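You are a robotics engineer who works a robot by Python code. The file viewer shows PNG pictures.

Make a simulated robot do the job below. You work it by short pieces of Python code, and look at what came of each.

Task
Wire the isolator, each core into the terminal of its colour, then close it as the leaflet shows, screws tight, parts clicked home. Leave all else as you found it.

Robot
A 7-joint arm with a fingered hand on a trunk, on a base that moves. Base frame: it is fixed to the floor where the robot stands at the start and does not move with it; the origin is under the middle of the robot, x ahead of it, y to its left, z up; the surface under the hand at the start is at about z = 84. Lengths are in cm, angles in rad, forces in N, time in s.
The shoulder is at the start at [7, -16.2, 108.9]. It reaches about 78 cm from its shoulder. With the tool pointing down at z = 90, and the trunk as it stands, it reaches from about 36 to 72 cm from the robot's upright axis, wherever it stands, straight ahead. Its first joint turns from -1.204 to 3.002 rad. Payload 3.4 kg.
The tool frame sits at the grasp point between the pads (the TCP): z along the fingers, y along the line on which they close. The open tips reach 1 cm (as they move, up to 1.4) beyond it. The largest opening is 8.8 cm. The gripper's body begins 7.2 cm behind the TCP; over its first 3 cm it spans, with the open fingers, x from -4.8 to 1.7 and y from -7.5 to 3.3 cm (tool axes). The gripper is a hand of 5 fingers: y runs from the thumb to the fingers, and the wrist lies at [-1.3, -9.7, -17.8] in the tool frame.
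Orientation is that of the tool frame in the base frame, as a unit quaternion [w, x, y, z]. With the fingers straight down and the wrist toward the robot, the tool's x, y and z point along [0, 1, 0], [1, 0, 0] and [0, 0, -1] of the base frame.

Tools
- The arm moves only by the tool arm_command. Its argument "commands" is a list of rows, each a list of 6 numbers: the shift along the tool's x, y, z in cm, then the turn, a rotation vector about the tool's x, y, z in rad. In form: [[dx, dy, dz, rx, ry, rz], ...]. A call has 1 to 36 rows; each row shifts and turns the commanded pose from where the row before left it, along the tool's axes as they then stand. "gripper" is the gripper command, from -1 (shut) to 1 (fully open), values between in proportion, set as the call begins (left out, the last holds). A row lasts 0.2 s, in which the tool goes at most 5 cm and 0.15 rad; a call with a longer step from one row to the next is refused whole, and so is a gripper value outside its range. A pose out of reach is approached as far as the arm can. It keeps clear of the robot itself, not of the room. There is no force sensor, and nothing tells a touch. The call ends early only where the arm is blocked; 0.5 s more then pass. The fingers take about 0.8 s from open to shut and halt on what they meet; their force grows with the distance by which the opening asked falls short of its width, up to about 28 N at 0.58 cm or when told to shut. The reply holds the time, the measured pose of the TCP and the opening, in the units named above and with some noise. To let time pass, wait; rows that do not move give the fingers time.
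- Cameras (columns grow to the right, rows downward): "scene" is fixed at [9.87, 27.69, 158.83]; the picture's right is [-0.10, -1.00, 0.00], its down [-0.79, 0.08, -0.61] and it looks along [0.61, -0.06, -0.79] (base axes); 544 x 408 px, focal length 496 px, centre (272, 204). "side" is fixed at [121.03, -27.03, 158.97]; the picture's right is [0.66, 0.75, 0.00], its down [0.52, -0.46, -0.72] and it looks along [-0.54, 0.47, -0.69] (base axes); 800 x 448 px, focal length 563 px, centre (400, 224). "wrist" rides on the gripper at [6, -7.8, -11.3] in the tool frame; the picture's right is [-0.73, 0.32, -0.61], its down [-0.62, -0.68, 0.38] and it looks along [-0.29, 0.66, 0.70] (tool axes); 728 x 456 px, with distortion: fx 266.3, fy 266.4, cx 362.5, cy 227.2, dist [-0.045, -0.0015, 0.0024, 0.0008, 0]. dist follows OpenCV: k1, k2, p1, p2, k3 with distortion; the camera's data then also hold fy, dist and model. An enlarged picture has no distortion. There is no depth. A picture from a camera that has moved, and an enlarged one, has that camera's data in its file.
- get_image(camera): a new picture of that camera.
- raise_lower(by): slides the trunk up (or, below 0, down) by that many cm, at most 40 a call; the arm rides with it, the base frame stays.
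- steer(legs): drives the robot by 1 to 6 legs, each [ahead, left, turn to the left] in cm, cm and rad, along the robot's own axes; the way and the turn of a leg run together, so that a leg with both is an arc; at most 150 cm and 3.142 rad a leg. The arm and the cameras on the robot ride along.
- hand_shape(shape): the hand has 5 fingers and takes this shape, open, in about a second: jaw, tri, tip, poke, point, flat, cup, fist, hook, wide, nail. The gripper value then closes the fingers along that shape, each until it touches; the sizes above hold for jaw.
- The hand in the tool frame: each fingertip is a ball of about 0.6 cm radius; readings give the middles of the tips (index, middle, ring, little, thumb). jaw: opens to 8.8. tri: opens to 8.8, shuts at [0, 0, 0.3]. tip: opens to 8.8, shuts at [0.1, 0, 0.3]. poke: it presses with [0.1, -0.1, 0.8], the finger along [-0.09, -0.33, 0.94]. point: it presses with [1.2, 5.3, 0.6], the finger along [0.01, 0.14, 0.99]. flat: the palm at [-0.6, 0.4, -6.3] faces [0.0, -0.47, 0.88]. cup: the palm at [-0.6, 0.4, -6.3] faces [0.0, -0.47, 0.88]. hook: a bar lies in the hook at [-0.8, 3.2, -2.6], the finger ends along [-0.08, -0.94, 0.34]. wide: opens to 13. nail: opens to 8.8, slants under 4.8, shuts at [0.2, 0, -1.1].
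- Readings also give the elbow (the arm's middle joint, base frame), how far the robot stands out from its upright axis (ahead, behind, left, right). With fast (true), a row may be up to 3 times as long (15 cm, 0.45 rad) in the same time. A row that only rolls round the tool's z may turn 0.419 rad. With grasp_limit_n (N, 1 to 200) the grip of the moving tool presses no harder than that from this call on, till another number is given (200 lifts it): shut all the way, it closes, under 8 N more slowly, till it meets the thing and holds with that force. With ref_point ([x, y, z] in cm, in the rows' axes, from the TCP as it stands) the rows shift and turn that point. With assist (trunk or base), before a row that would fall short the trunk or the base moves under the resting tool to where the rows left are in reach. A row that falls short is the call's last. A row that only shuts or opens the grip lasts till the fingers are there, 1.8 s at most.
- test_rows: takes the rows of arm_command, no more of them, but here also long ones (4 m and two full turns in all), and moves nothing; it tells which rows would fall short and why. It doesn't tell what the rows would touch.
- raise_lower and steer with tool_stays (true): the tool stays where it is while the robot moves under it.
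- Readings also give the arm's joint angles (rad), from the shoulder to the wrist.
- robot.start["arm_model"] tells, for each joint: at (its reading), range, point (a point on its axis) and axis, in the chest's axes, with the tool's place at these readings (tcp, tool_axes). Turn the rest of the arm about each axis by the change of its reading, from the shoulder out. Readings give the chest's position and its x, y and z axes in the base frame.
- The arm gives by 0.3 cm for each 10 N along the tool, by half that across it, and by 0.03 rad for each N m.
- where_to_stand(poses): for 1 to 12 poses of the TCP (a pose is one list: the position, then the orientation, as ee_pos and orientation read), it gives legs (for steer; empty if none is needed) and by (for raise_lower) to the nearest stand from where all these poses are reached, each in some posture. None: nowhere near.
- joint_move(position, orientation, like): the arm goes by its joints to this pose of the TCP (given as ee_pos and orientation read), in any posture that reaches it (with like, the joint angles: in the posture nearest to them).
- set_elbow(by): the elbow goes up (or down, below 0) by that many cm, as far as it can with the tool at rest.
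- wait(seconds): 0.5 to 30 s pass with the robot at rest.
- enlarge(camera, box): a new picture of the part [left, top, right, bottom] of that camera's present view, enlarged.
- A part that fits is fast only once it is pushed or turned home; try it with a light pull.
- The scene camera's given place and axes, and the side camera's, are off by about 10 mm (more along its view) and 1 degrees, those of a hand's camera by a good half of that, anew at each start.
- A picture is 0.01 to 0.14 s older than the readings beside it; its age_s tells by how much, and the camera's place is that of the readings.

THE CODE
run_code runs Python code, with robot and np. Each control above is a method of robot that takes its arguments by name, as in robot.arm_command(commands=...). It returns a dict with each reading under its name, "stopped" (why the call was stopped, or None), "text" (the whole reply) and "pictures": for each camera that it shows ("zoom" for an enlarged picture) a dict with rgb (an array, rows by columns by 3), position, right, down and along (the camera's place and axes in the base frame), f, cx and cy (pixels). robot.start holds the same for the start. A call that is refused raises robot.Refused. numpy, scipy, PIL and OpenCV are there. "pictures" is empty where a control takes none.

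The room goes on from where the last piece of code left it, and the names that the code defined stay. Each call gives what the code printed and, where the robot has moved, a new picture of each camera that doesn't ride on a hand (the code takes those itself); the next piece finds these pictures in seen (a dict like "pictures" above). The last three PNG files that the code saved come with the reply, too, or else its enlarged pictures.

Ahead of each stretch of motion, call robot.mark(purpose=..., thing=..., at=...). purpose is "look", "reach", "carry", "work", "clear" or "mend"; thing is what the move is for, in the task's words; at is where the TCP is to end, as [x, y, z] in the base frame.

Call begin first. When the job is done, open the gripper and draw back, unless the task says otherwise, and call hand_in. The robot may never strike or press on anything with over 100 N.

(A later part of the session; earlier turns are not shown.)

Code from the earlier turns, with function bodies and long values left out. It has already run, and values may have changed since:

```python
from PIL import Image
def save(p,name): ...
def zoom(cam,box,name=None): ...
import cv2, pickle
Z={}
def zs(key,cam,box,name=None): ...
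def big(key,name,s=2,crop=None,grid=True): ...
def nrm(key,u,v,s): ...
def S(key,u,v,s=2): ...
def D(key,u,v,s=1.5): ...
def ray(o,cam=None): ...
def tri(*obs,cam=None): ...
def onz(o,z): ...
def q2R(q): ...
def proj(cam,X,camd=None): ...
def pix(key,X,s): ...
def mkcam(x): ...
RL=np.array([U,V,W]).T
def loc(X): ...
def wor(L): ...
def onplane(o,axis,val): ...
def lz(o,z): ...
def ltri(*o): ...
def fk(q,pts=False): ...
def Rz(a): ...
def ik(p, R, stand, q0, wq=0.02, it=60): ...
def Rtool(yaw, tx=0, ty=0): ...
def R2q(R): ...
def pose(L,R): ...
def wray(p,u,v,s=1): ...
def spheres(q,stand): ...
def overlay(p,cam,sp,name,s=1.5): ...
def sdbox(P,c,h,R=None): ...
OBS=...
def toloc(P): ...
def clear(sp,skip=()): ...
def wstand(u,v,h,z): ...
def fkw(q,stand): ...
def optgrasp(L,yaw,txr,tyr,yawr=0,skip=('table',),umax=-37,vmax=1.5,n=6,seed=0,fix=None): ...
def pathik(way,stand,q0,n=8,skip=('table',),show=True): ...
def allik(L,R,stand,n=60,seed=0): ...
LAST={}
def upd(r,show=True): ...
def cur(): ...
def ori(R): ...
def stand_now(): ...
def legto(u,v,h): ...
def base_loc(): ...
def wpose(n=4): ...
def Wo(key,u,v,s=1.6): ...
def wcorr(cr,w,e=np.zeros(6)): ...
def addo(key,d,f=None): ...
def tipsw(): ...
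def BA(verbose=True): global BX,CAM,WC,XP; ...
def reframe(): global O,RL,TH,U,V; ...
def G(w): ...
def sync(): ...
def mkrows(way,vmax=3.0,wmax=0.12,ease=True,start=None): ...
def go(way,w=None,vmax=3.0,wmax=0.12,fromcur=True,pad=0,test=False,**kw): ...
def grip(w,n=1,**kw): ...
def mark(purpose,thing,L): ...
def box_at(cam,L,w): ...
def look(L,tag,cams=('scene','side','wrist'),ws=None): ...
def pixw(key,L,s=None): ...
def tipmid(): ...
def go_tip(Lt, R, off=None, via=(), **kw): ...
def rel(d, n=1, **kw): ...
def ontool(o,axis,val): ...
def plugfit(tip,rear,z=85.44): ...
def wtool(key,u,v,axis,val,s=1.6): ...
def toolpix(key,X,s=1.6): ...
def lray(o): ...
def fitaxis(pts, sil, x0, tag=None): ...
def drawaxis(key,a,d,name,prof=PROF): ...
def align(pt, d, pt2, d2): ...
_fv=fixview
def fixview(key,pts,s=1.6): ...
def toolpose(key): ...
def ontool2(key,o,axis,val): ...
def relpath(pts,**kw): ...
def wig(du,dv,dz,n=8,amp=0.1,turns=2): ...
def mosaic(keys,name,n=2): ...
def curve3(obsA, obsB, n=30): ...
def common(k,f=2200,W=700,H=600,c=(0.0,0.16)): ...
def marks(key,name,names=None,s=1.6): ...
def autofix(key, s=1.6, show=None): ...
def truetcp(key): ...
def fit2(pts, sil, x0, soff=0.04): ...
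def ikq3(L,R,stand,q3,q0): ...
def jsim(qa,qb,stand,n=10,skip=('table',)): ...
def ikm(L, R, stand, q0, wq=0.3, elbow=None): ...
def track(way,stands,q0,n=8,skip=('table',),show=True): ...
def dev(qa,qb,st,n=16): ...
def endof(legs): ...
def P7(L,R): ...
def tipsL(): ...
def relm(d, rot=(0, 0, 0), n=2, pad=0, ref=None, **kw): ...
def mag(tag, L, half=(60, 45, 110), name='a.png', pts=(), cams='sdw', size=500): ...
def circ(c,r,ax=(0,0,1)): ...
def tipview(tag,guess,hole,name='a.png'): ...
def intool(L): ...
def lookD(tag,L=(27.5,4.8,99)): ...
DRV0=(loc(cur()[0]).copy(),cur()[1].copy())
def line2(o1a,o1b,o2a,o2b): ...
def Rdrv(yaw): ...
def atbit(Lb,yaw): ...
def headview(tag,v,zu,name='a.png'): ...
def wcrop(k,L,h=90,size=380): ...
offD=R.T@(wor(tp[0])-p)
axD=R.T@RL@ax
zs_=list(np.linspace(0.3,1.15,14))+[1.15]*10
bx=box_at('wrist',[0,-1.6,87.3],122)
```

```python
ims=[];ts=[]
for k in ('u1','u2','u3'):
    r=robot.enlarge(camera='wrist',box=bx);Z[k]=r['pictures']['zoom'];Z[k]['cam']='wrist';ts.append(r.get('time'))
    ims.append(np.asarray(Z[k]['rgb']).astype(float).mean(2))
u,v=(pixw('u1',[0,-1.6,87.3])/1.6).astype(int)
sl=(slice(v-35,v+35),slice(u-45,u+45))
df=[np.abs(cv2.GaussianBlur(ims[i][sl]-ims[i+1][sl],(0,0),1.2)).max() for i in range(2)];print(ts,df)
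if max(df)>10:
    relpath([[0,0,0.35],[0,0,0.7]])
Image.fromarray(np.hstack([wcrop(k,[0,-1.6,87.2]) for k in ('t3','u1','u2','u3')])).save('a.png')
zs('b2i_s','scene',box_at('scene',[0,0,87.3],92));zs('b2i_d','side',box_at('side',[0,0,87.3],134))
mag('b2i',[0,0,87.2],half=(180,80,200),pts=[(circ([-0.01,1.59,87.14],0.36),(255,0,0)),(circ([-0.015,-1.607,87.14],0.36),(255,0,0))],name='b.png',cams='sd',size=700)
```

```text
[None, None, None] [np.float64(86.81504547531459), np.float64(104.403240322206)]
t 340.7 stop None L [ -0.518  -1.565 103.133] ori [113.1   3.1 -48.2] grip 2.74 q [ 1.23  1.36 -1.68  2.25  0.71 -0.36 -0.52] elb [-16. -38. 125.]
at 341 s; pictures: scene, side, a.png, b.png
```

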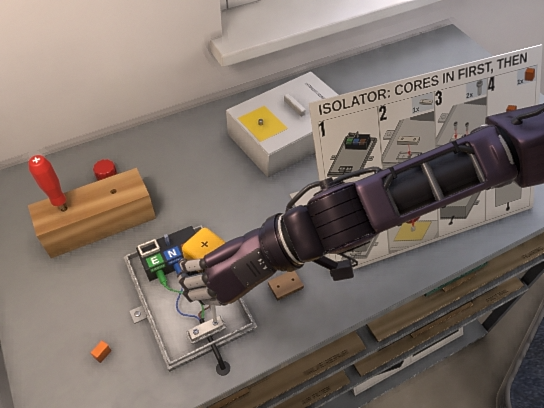

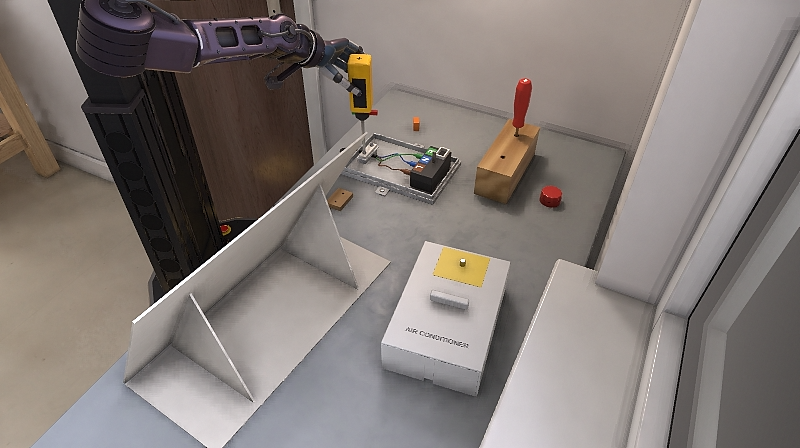

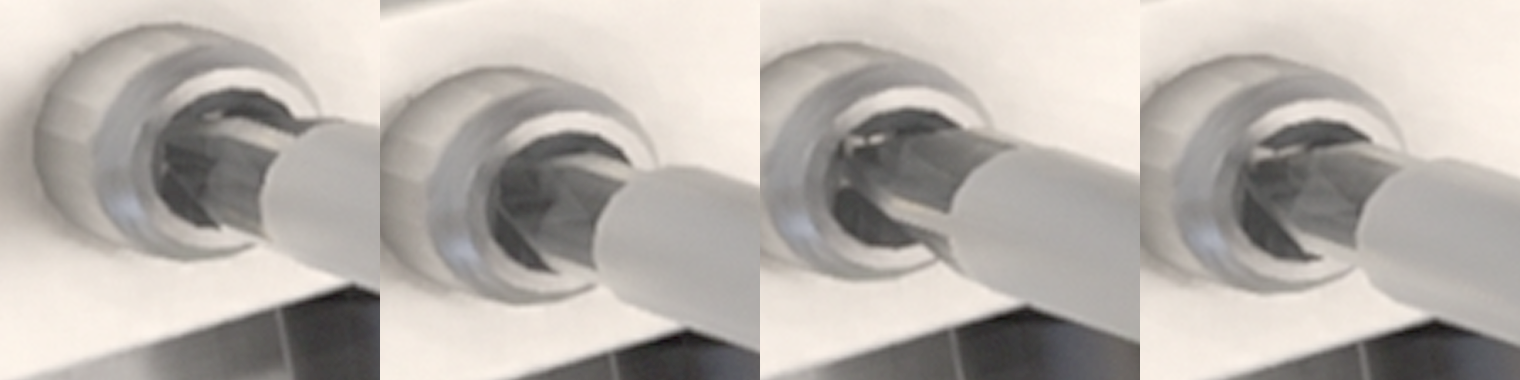

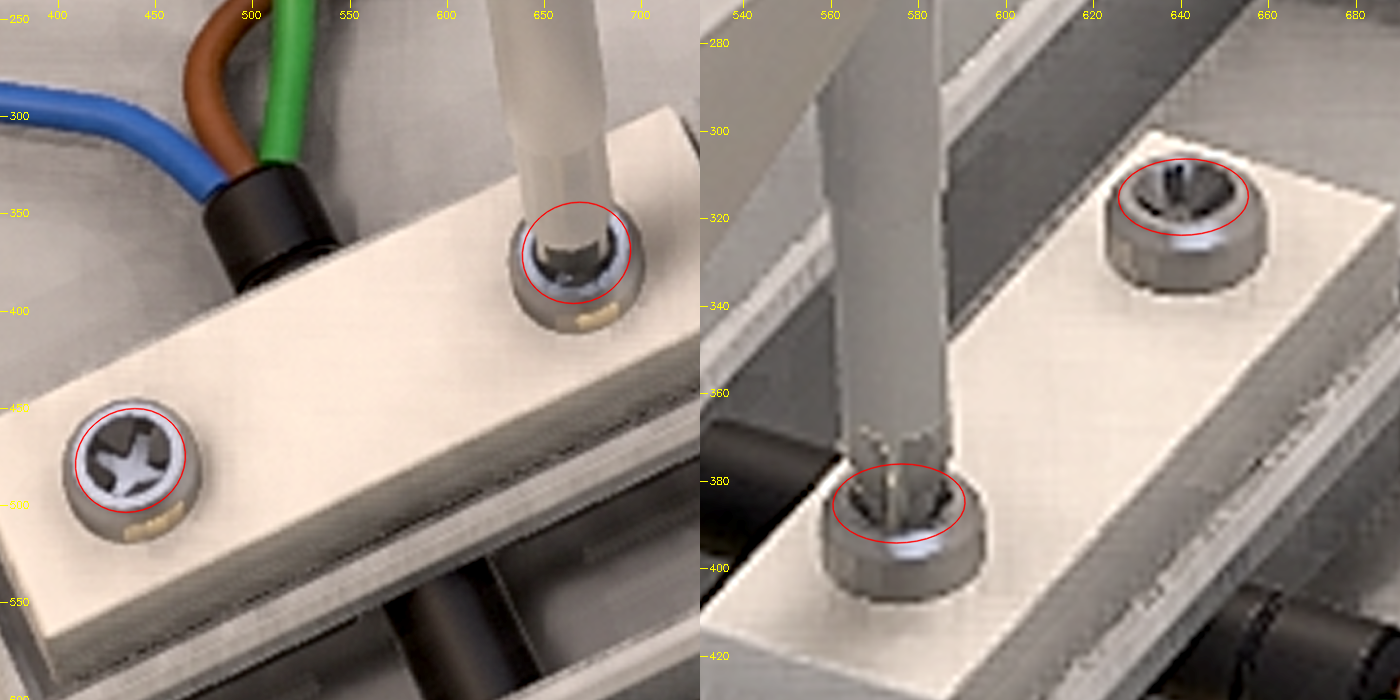

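```python
mark('carry','power driver',DRV0[0])
relpath([[0,0,0.5],[0,0,1.2],[0.4,0.3,2.2],[1.2,0.8,3.2],[2.0,1.2,3.8],[2.0,1.2,3.8]])
zs('b2j_s','scene',box_at('scene',[0,0,87.3],92));zs('b2j_d','side',box_at('side',[0,0,87.3],134));zs('b2j_w','wrist',box_at('wrist',[0,0,87.3],122))
mag('b2j',[0,0,87.2],half=(180,80,300),pts=[],name='b.png',cams='sw',size=750)
mag('s2i',[0,0,87.6],half=(180,90,300),pts=[],name='a.png',cams='sw',size=750)
```

```text
t 342.4 stop None L [  1.521  -0.249 107.203] ori [113.1   2.9 -48.2] grip 2.61 q [ 1.38  1.34 -1.68  2.22  0.99 -0.42 -0.69] elb [-15. -37. 126.]
at 342 s; pictures: scene, side, b.png, a.png
```

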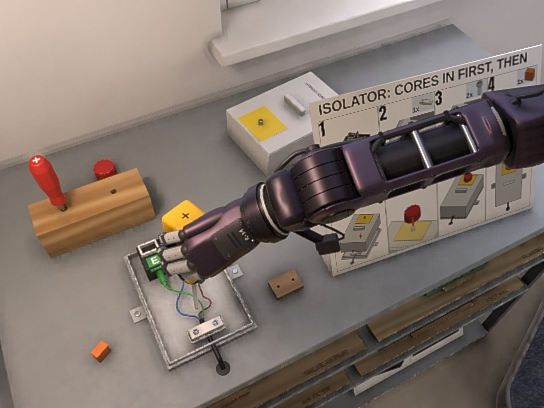

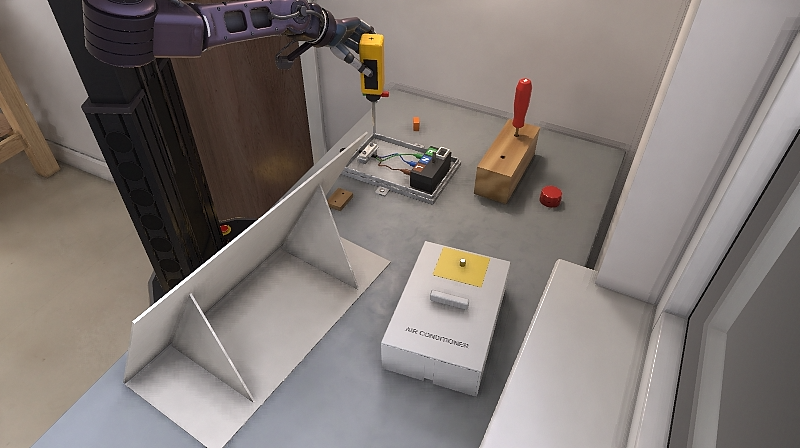

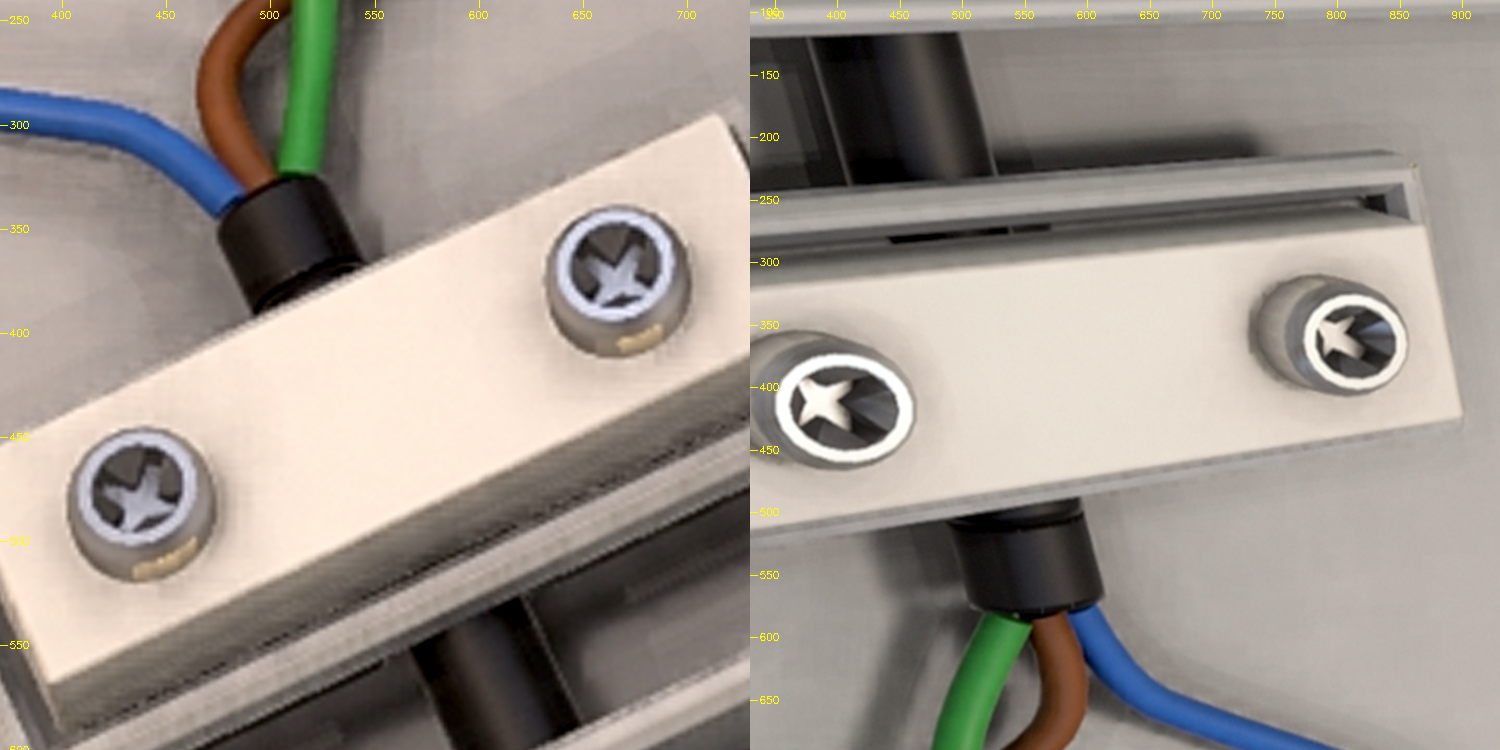

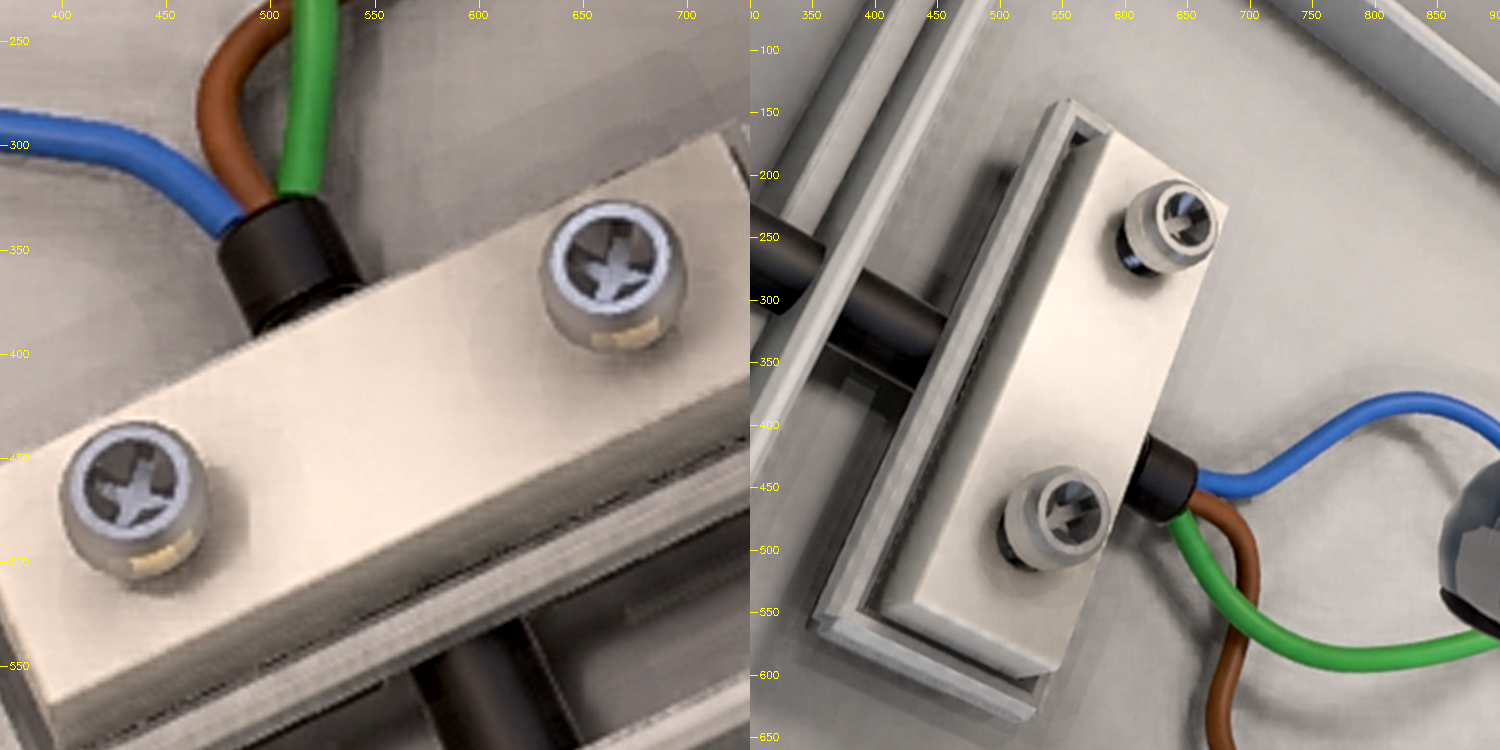

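```python
print(OBS); print({k:loc(v) for k,v in XP.items()})
```

```text
{'leaf': (array([  4.6  , -44.762,  97.586]), [np.float64(21.05264917415383), np.float64(15.040445214487503), 0.3], array([[-0.114,  0.49 , -0.864],
       [-0.993, -0.056,  0.099],
       [ 0.   ,  0.87 ,  0.493]])), 'leafrib': ([9, -30, 90], [9, 0.5, 6], array([[ 0.994,  0.11 ,  0.   ],
       [-0.11 ,  0.994, -0.   ],
       [-0.   ,  0.   ,  1.   ]])), 'wood': ([28.25, 9.2, 87.8], [3.5, 9.8, 3.5], None), 'yellow': ([28.4, 4.8, 99.8], [2.1, 2.1, 7.1], None), 'red': ([28.1, 13.5, 98], [1.45, 1.45, 5.8], None), 'wallL': ([0, 40, 100], [200, 11, 200], None), 'wallB': ([60, 0, 100], [10, 200, 200], None), 'sill': ([50, -74.4, 96.6], [4, 50, 1.6], None), 'table': ([20, -28, 82.35], [29.3, 57, 2], None), 'block': ([14.9, 0, 86.9], [2.4, 5, 1.9], None), 'cover': ([33.5, -32.6, 87.8], [7.4, 11.2, 3.5], array([[ 0.99 , -0.144,  0.   ],
       [ 0.144,  0.99 ,  0.   ],
       [ 0.   ,  0.   ,  1.   ]]))}
{'L_TL': array([14.463, -1.808, 88.797]), 'L_TR': array([14.47 , -4.186, 88.798]), 'L_BR': array([12.708, -4.205, 88.796]), 'L_BL': array([12.709, -1.821, 88.798]), 'N_TL': array([14.477,  1.188, 88.801]), 'N_TR': array([14.456, -1.171, 88.802]), 'N_BR': array([12.703, -1.209, 88.795]), 'N_BL': array([12.695,  1.192, 88.8  ]), 'E_BL': array([12.687,  4.157, 88.798]), 'E_BR': array([12.704,  1.783, 88.798]), 'spindle': array([15.496, -0.026, 91.408]), 'holeL': array([ 0.001,  1.593, 85.901]), 'holeR': array([-0.001, -1.593, 85.904]), 'gtip': array([11.647, -4.544, 85.43 ]), 'btip': array([10.576, -0.308, 85.44 ]), 'rivR': array([ 7.984, -8.589, 84.916]), 'scr1': array([  1.817, -13.601,  86.27 ]), 'scr2': array([  1.803, -16.386,  86.274]), 'y1': array([ 35.564, -22.307,  91.17 ]), 'y2': array([ 36.498, -28.751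,  91.174]), 'y3': array([ 28.628, -29.885,  91.171]), 'y4': array([ 27.698, -23.449,  91.176]), 'stud': array([ 32.051, -25.712,  92.176]), 'cvFR': array([ 41.849, -42.821,  91.054]), 'drv': array([ 28.495,   4.819, 106.852]), 'red': array([ 28.106,  13.518, 103.826]), 'blk1': array([31.748, -0.524, 91.247]), 'blk3': array([24.84 , -0.47 , 91.251]), 'blk3b': array([24.843, -0.465, 84.309]), 'drvhole': array([28.371,  4.745, 91.255]), 'barh1': array([40.072, 12.621, 85.14 ]), 'barc1': array([41.166, 12.002, 85.138]), 'barc2': array([39.729, 11.368, 85.138]), 'scb1': array([  3.475, -12.502,  85.336]), 'scb1b': array([  3.471, -12.528,  84.311]), 'scb2': array([  0.011, -12.505,  85.321]), 'tabR1': array([ 9.129, -9.577, 84.618]), 'tabR2': array([ 6.811, -9.601, 84.62 ]), 'tabL1': array([ 9.132,  9.532, 84.618]), 'hE': array([12.463,  2.982, 86.648]), 'hN': array([12.458, -0.012, 86.646]), 'hL': array([12.469, -3.001, 86.649]), 'bhL': array([ 0.062,  1.525, 86.778]), 'bhR': array([ 0.059, -1.685, 86.806]), 'wh1': array([  1.802, -13.6  ,  85.37 ]), 'sL': array([ 0.005,  1.587, 87.18 ]), 'sR': array([-0.   , -1.605, 87.59 ])}
at 342 s; pictures: none, as the robot has not moved
```

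```python
for f in ['look']:
    pass
print(offD,axD)
p,R=cur();print(loc(p),ori(R))
tipL=loc(p+R@np.array([12.1,0.35,11.15]));print(tipL)
look(tipL+[0,0,-0.5],'rt0',ws={'wrist':200})
```

```text
[12.26   1.344 11.079] [0.747 0.122 0.653]
[  1.521  -0.249 107.203] [113.1   2.9 -48.2]
[ 1.952 -0.593 90.754]
at 342 s; pictures: a.png, b.png, c.png
```

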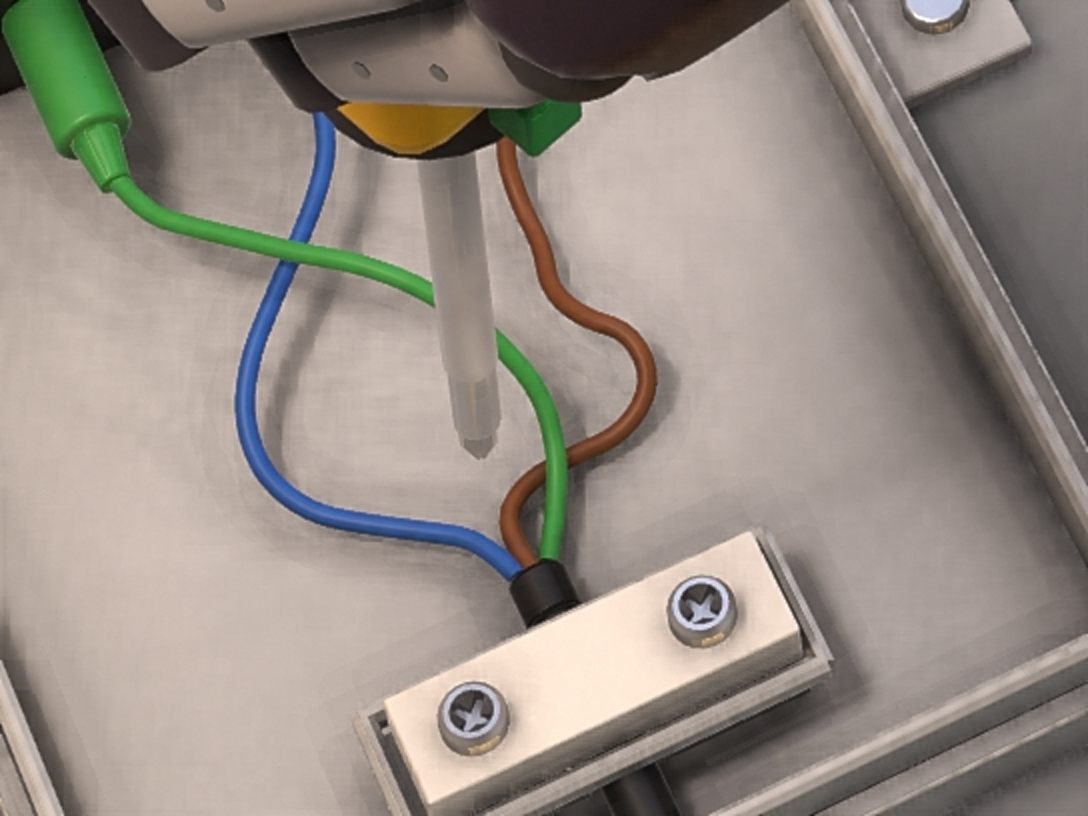

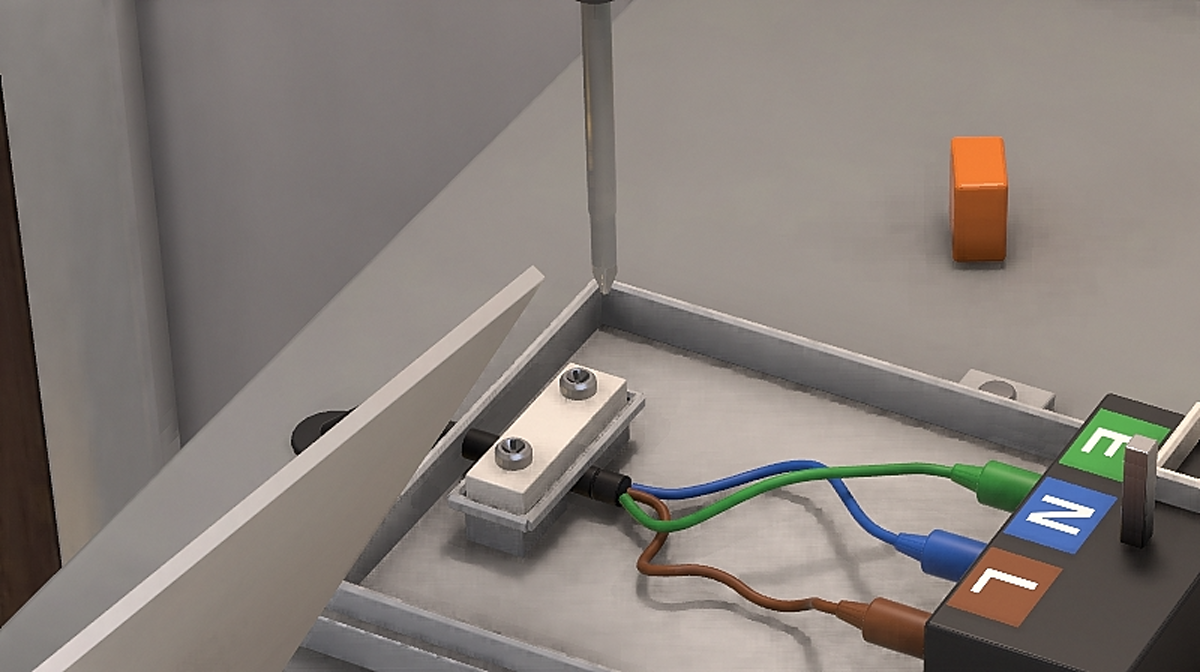

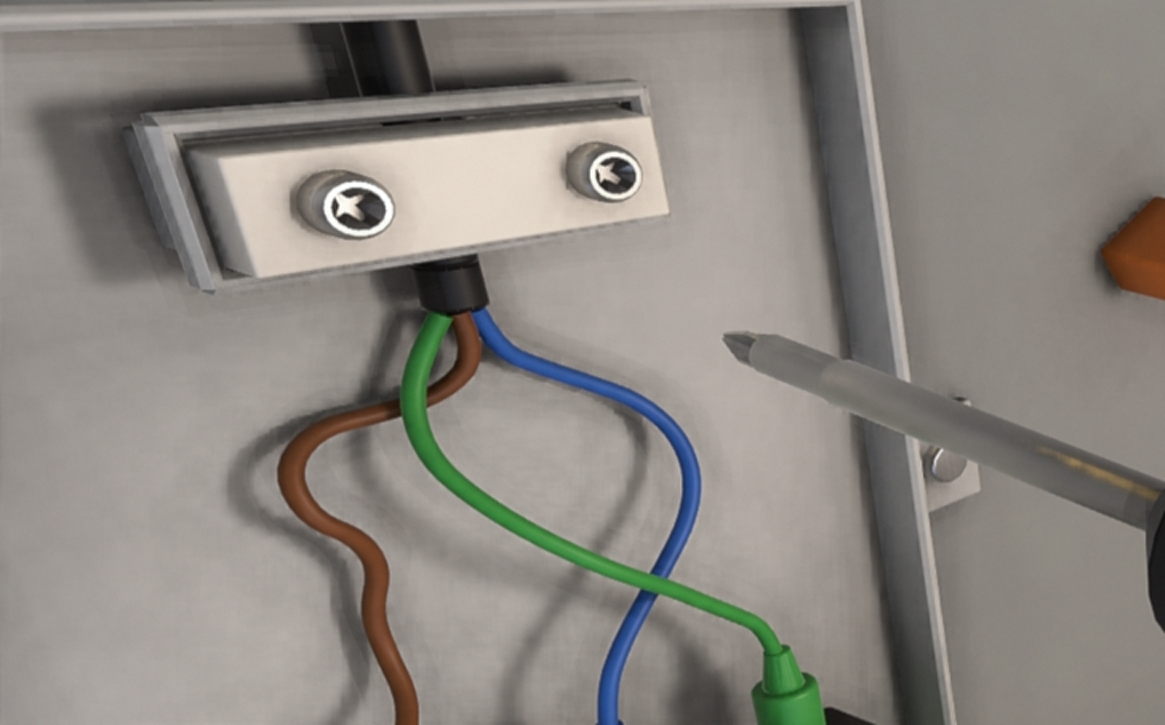

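```python
def tile(keys,name,w=400,cols=4):
    ims=[]
    for k in keys:
        im=np.asarray(Z[k]['rgb']).astype(np.uint8);h=int(w*0.66);im=cv2.resize(im,(w,int(im.shape[0]*w/im.shape[1])),interpolation=cv2.INTER_CUBIC)
        o=np.zeros((int(w*0.76),w,3),np.uint8);o[:im.shape[0]]=im[:o.shape[0]];cv2.putText(o,k,(5,15),0,0.5,(255,255,0),1);ims.append(o)
    while len(ims)%cols: ims.append(ims[0]*0)
    Image.fromarray(np.vstack([np.hstack(ims[i:i+cols]) for i in range(0,len(ims),cols)])).save(name)
tile(['b1a_d','b1b_d','b1c_d','b1d_d','b1e_d','dd','b2a_d','b2b_d','b2c_d','b2d_d','b2e_d','b2f_d','b2g_d','b2h_d','b2i_d','b2j_d'],'a.png')
tile(['b1a_w','b1b_w','b1c_w','b1d_w','b1e_w','t1','t2','t3','t4','t5','b2a_w','b2h_w','u1','u2','u3','b2j_w'],'b.png')
for k in ['b1a_w','b1b_w','b1c_w','b1d_w','b1e_w','t1','t2','t3','t4','t5','b2a_w','b2b_w','b2c_w','w0','w3','b2d_w','b2e_w','b2f_w','b2g_w','b2h_w','u1','u2','u3','b2j_w']:
    try:
        p,R=toolpose(k);print(k,loc(p),ori(R))
    except Exception as e: print(k,e)
```

```text
b1a_w [ -0.661   1.842 105.563] [112.8   1.4 -49.8]
b1b_w [ -0.519   1.835 104.532] [112.7   1.5 -49.8]
b1c_w [ -0.738   1.752 103.787] [112.8   1.3 -50.1]
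b1d_w [ -0.612   1.72  103.764] [112.7   1.4 -50. ]
b1e_w [ -0.791   1.812 103.444] [113.4   1.8 -50.3]
t1 [ -0.771  -1.514 103.016] [113.5   3.1 -48.7]
t2 [ -0.777  -1.35  103.145] [113.3   2.9 -48.9]
t3 [ -0.797  -1.237 103.092] [113.3   2.9 -48.9]
t4 [ -0.85    1.516 103.188] [113.1   2.1 -50.4]
t5 [ -0.87    1.505 103.166] [113.1   2.2 -50.4]
b2a_w [ -0.175  -1.458 104.793] [112.9   1.9 -50. ]
b2b_w [ -0.392  -1.183 104.461] [113.    5.9 -48.2]
b2c_w [ -0.434  -0.821 104.279] [112.9   6.  -48.1]
w0 [ -0.434  -0.821 104.279] [112.9   6.  -48.1]
w3 [ -0.422  -0.826 104.281] [112.9   6.  -48.1]
b2d_w [ -0.422  -0.826 104.281] [112.9   6.  -48.1]
b2e_w [ -0.63   -1.144 104.169] [113.1   2.7 -48.3]
b2f_w [ -0.63   -1.144 104.169] [113.1   2.7 -48.3]
b2g_w [ -0.515  -1.402 103.936] [113.    2.7 -48.4]
b2h_w [ -0.745  -1.217 103.272] [113.5   2.8 -48.8]
u1 [ -0.7    -1.393 103.05 ] [113.4   3.  -48.9]
u2 [ -0.786  -1.469 103.073] [113.3   2.9 -48.9]
u3 [ -0.686  -1.297 103.041] [113.5   2.9 -48.8]
b2j_w [  1.566  -0.124 107.091] [113.    2.8 -48.3]
at 342 s; pictures: a.png, b.png
```

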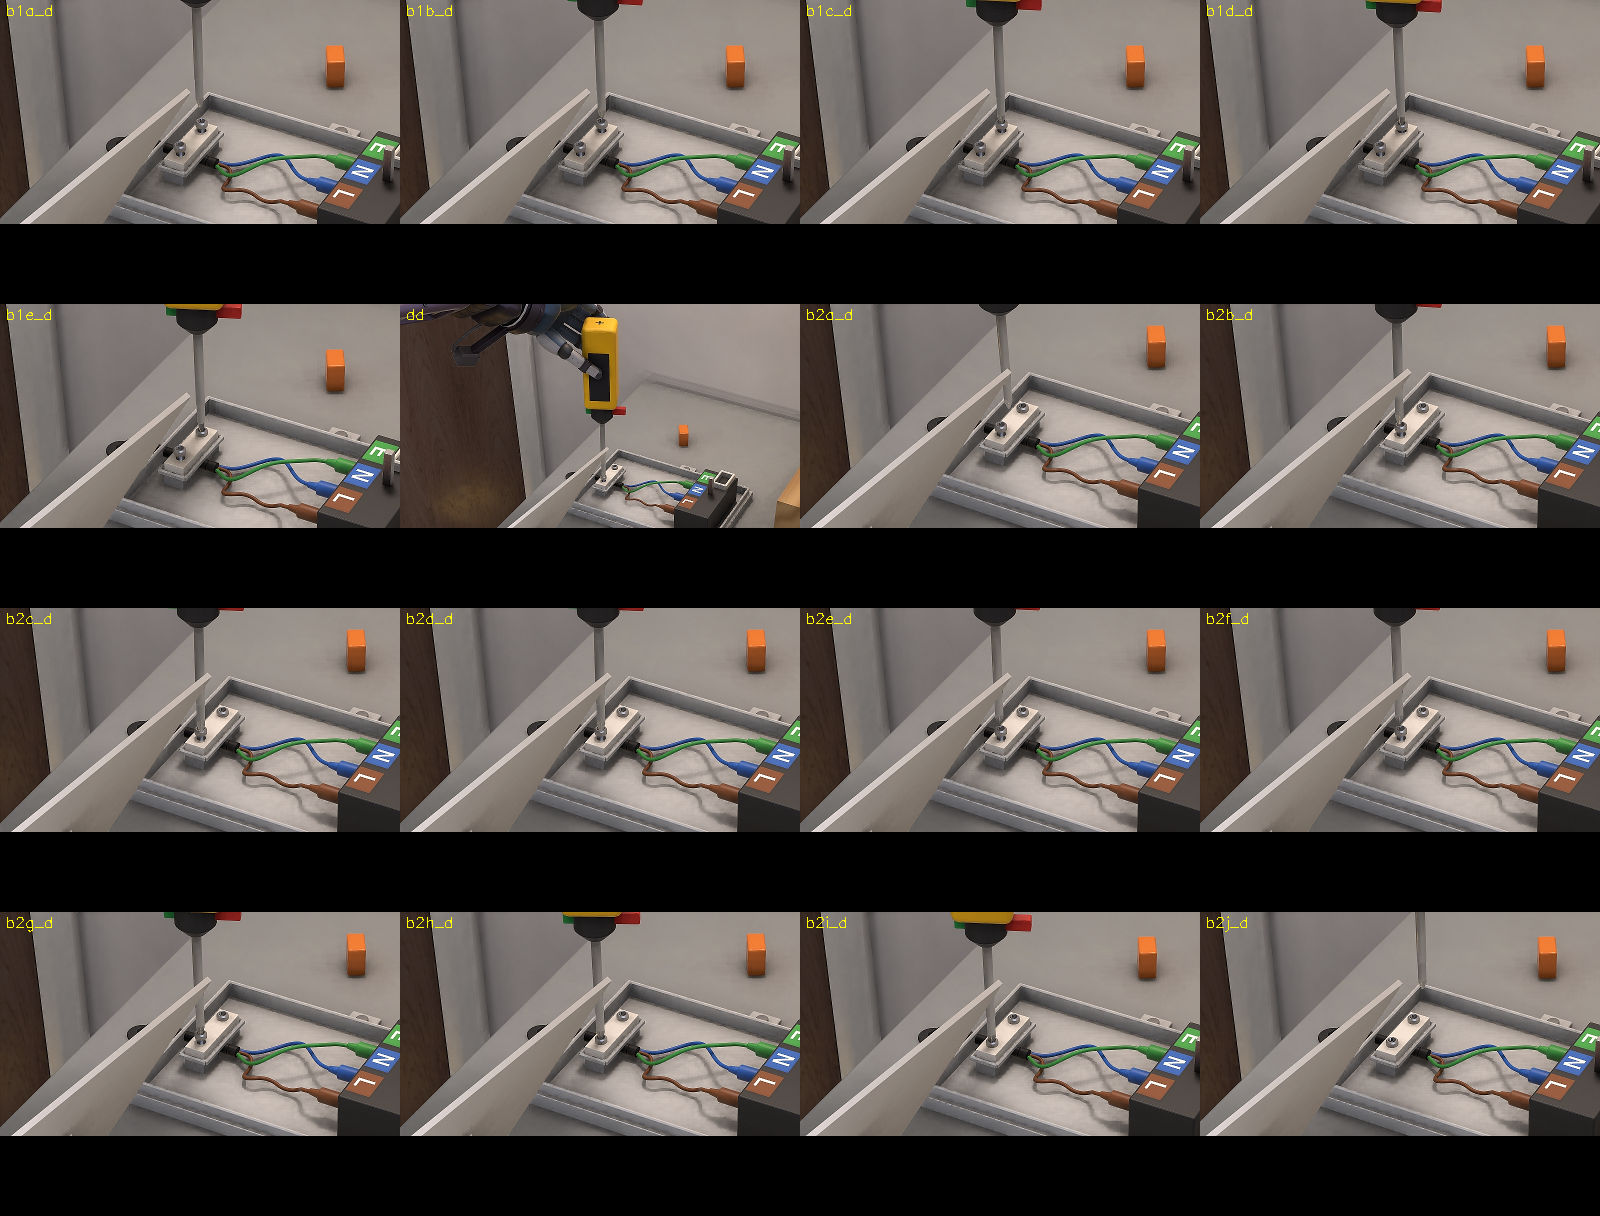

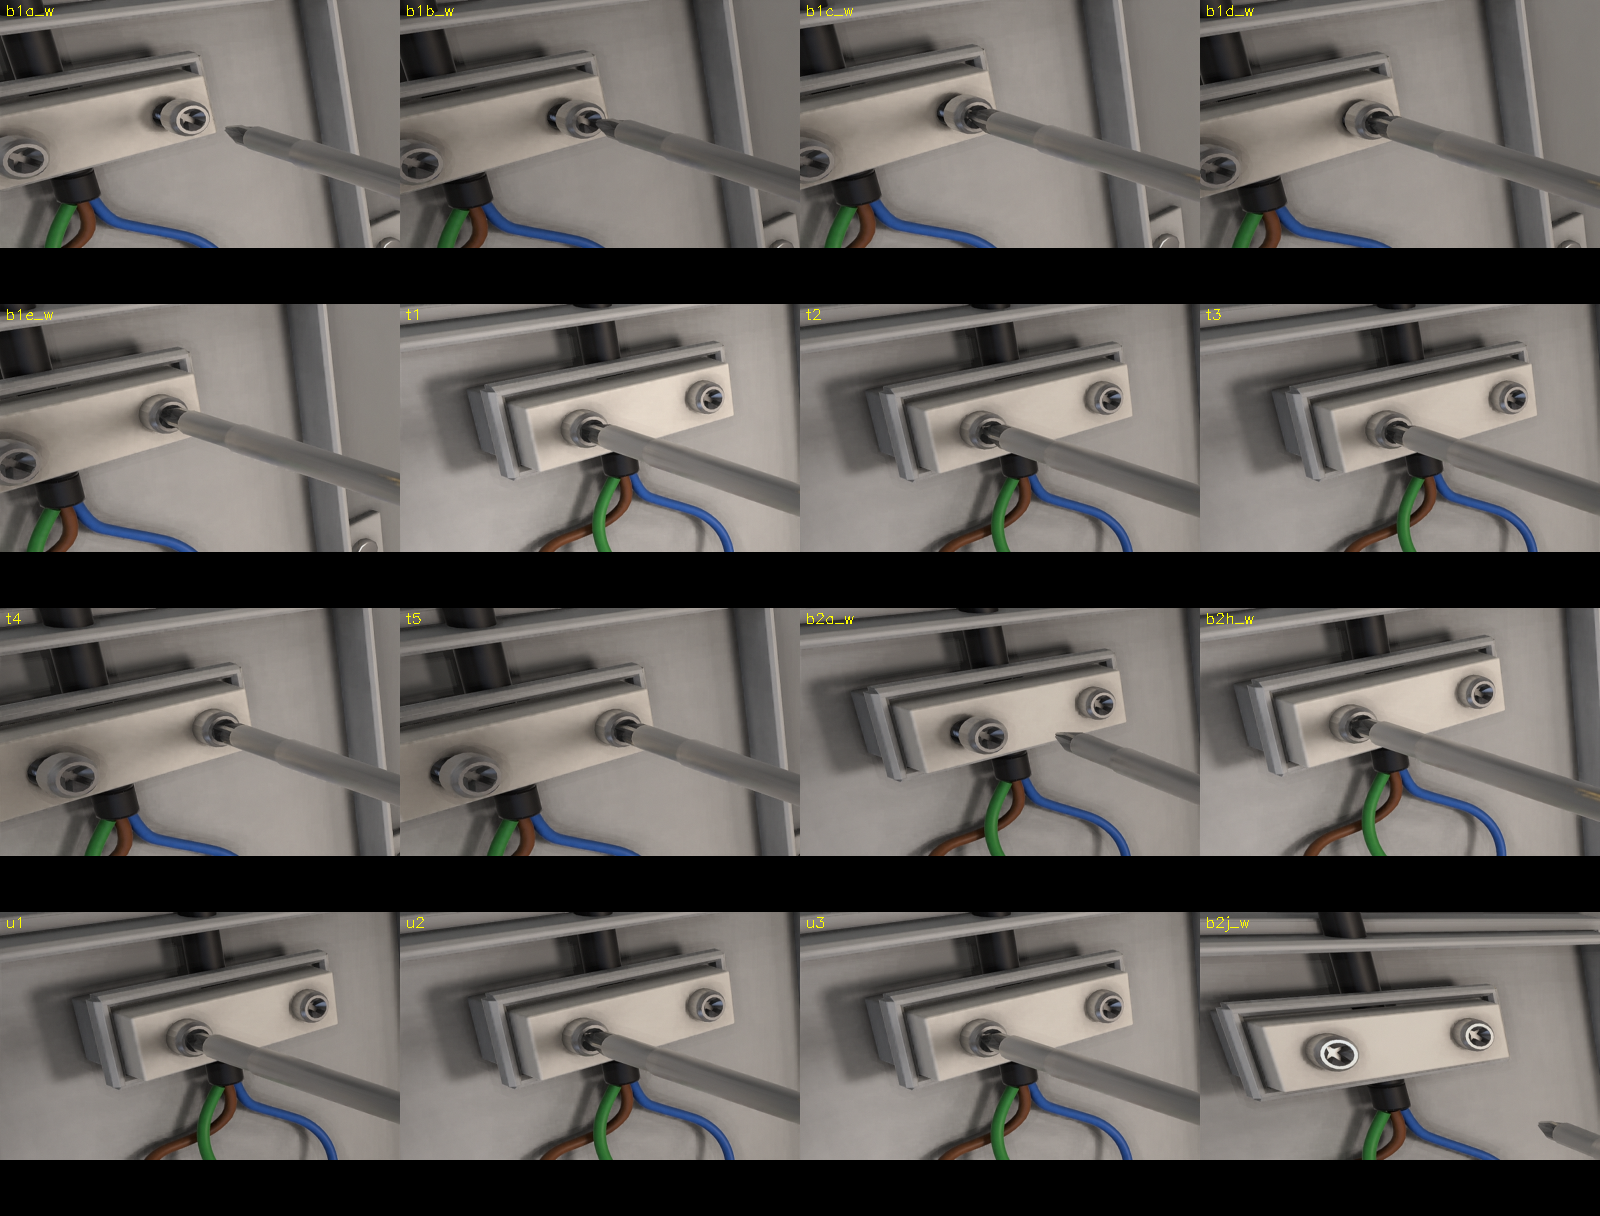

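```python
print(ltri(S('rt0_s',480,459),D('rt0_d',604,293)))
_fv('rt0_w',{'sL':(616,174)},1.6) if False else None
print(ltri(S('rt0_s',480,459),D('rt0_d',604,293),Wo('rt0_w',724,338)))
ax=line2(S('rt0_s',479,430),S('rt0_s',447,165),D('rt0_d',603,265),D('rt0_d',596,8));print(ax)
print(ltri(S('rt0_s',473,713),D('rt0_d',578,376)),ltri(S('rt0_s',702,605),D('rt0_d',513,447)))
print(ltri(S('rt0_s',473,713),D('rt0_d',578,376),Wo('rt0_w',616,175)),ltri(S('rt0_s',702,605),D('rt0_d',513,447),Wo('rt0_w',359,208)))
print(LAST['text'] if 'text' in LAST else LAST)
```

```text
(array([ 1.445,  0.48 , 90.756]), np.float64(0.014))
(array([ 1.469,  0.457, 90.755]), np.float64(0.041))
[-0.037  0.058 -0.998]
(array([-0.019,  1.594, 87.176]), np.float64(0.015)) (array([-0.008, -1.612, 87.162]), np.float64(0.005))
(array([-0.015,  1.595, 87.18 ]), np.float64(0.02)) (array([-0.013, -1.599, 87.168]), np.float64(0.021))
time: 342.4
ee_pos: [43.74, 33.22, 107.09]
orientation: [0.386, -0.361, 0.838, 0.136]
grip_width: 2.61
shape: jaw
fingertips: [[0.21, 2.08, 0.38], [-0.83, 1.98, 0.29], [-2.35, 1.95, 0.01], [-3.6, 1.66, -1.08], [0.23, -2.78, 0.24]]
joint angles: [1.381, 1.335, -1.681, 2.22, 0.993, -0.419, -0.693]
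elbow: [42.71, -7.2, 126.1]
joints allow a turn about the tool's z of: [0.0, -2.618]
trunk travel left (down, up): [-77.1, 16.9]
robot x, y, heading: [-2.15, 11.29, 0.821]
stands out: [49.9, 26.1, 26.1, 52.3]
chest position: [-1.92, 11.14, 128.44]
chest axes: [[0.6809, 0.7324, -0.0006], [-0.7324, 0.6809, 0.0022], [0.002, -0.0011, 1.0]]
at 342 s; pictures: none, as the robot has not moved
```

```python
p,R=cur();tipL=np.array([1.46,0.47,90.755])
offD=R.T@(wor(tipL)-p);axD=R.T@RL@ax;print(offD,axD)
Lt,Rt=atbit((-0.01,1.59,87.75),113);print(Lt,ori(Rt))
mark('work','left clamp screw',Lt-[0,0,1.5])
go([(Lt,Rt)],vmax=1.0,pad=6)
look((0,1.59,87.5),'l2a');tipview('l2a',np.array([-0.01,1.59,87.75]),np.array([-0.01,1.59,87.17]),'a.png')
```

```text
[12.079  1.519 11.084] [0.748 0.118 0.653]
[ -0.553   1.83  104.203] [113.1   6.8 -48.9]
t 345.1 stop None L [ -0.591   1.802 103.953] ori [113.    6.5 -48.9] grip 2.58 q [ 1.22  1.24 -1.61  2.28  0.62 -0.54 -0.42] elb [-14. -36. 124.]
at 345 s; pictures: scene, side, b.png, c.png, a.png
```

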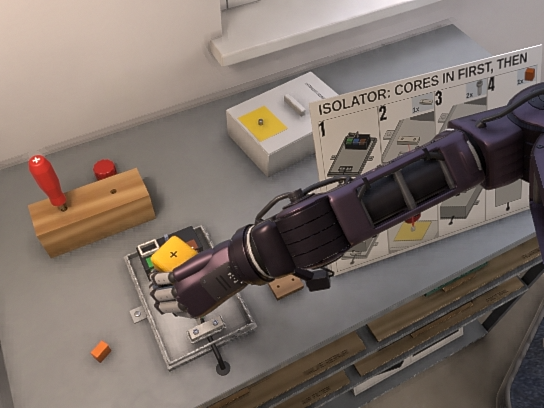

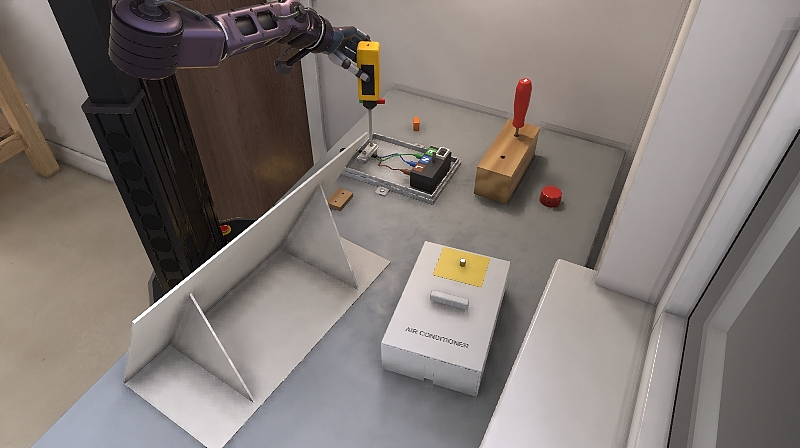

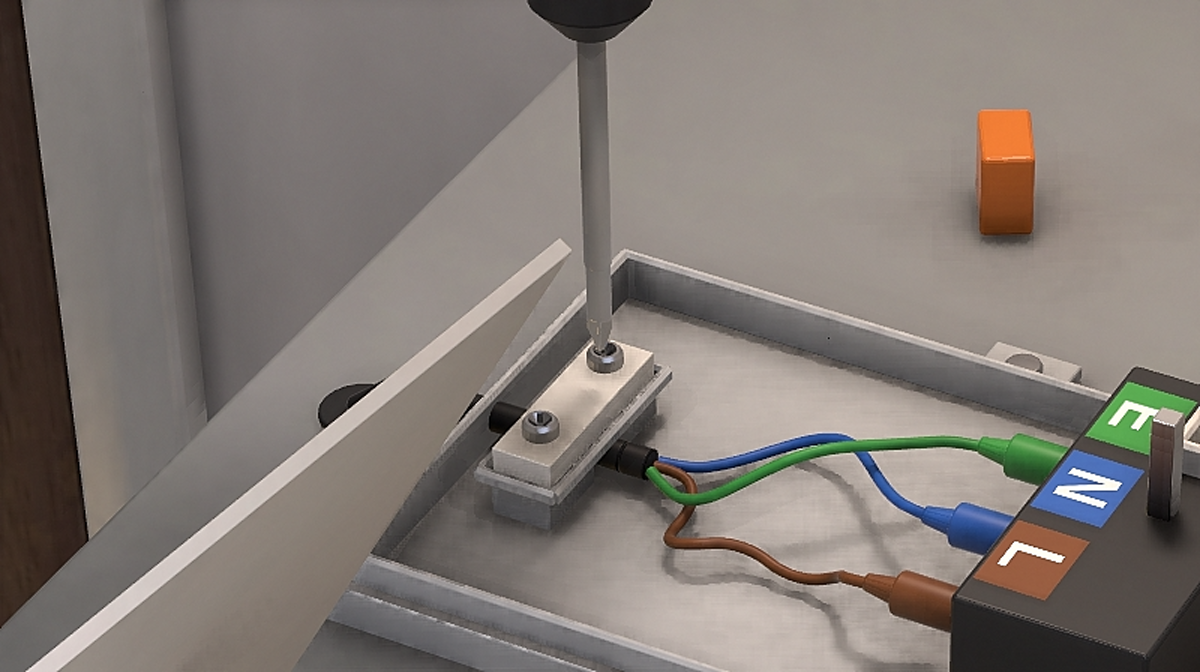

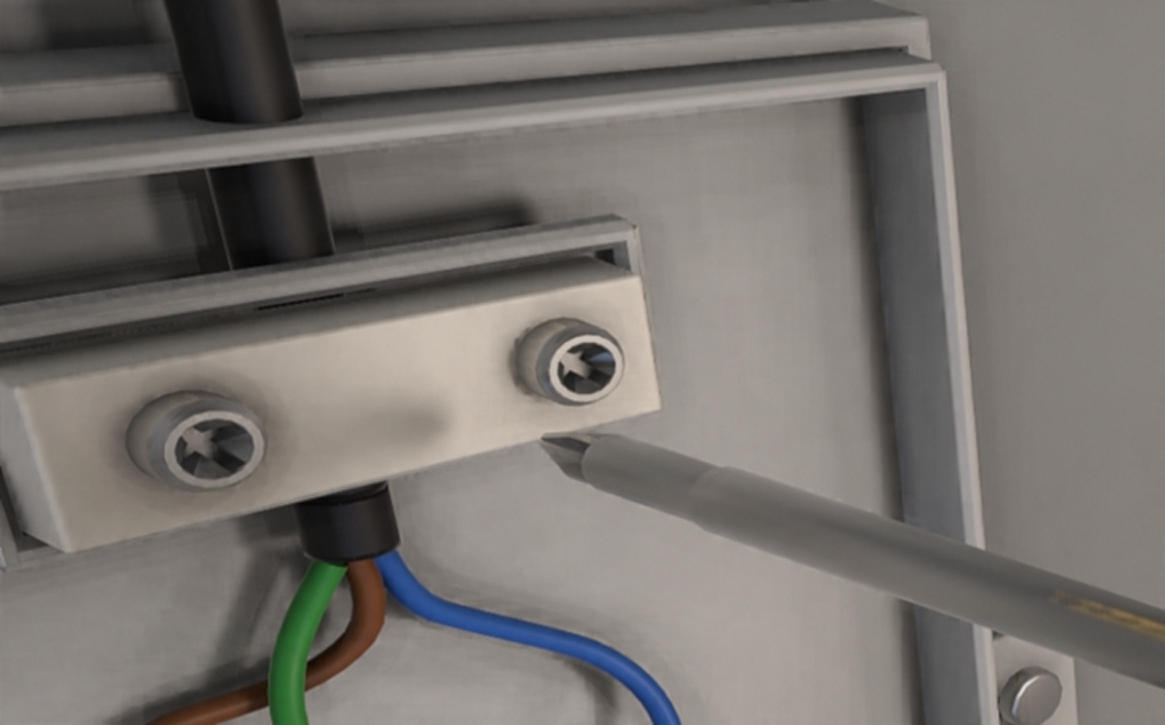

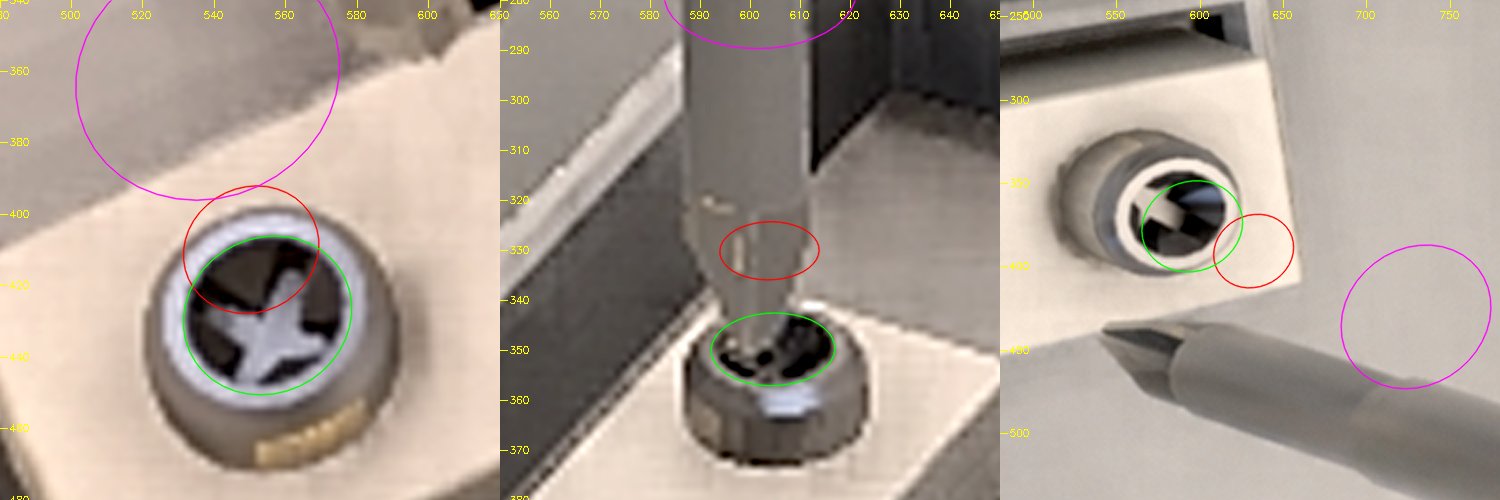

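```python
bxw=box_at('wrist',np.array([0,1.59,87.5]),150)
ks=[]
for i in range(4):
    r=upd(robot.wait(seconds=0.6),False);print(r['time'],r['grip_width'],r['fingertips'],loc(np.array(r['ee_pos'])))
    zs('v%d'%i,'wrist',bxw);ks.append('v%d'%i)
look((0,1.59,87.5),'l2b')
tile(ks,'b.png',w=600,cols=2)
mag('l2b',np.array([0.3,1.0,87.6]),half=(120,60,160),name='a.png')
```

```text
345.7 2.58 [[0.5, 2.01, 0.3], [-0.83, 1.98, 0.29], [-2.25, 1.97, 0.08], [-3.65, 1.84, -0.96], [-0.14, -2.79, 0.33]] [ -0.591   1.802 103.953]
346.3 2.57 [[0.5, 2.01, 0.3], [-0.83, 1.98, 0.29], [-2.25, 1.97, 0.08], [-3.65, 1.84, -0.96], [-0.14, -2.79, 0.33]] [ -0.591   1.802 103.953]
346.9 2.58 [[0.25, 2.01, 0.31], [-0.83, 1.98, 0.29], [-2.25, 1.97, 0.08], [-3.65, 1.84, -0.96], [-0.14, -2.79, 0.33]] [ -0.591   1.802 103.953]
347.5 2.58 [[0.25, 2.01, 0.31], [-0.83, 1.98, 0.29], [-2.25, 1.97, 0.08], [-3.65, 1.84, -0.96], [-0.14, -2.79, 0.33]] [ -0.591   1.802 103.953]
at 348 s; pictures: scene, side, c.png, b.png, a.png
```

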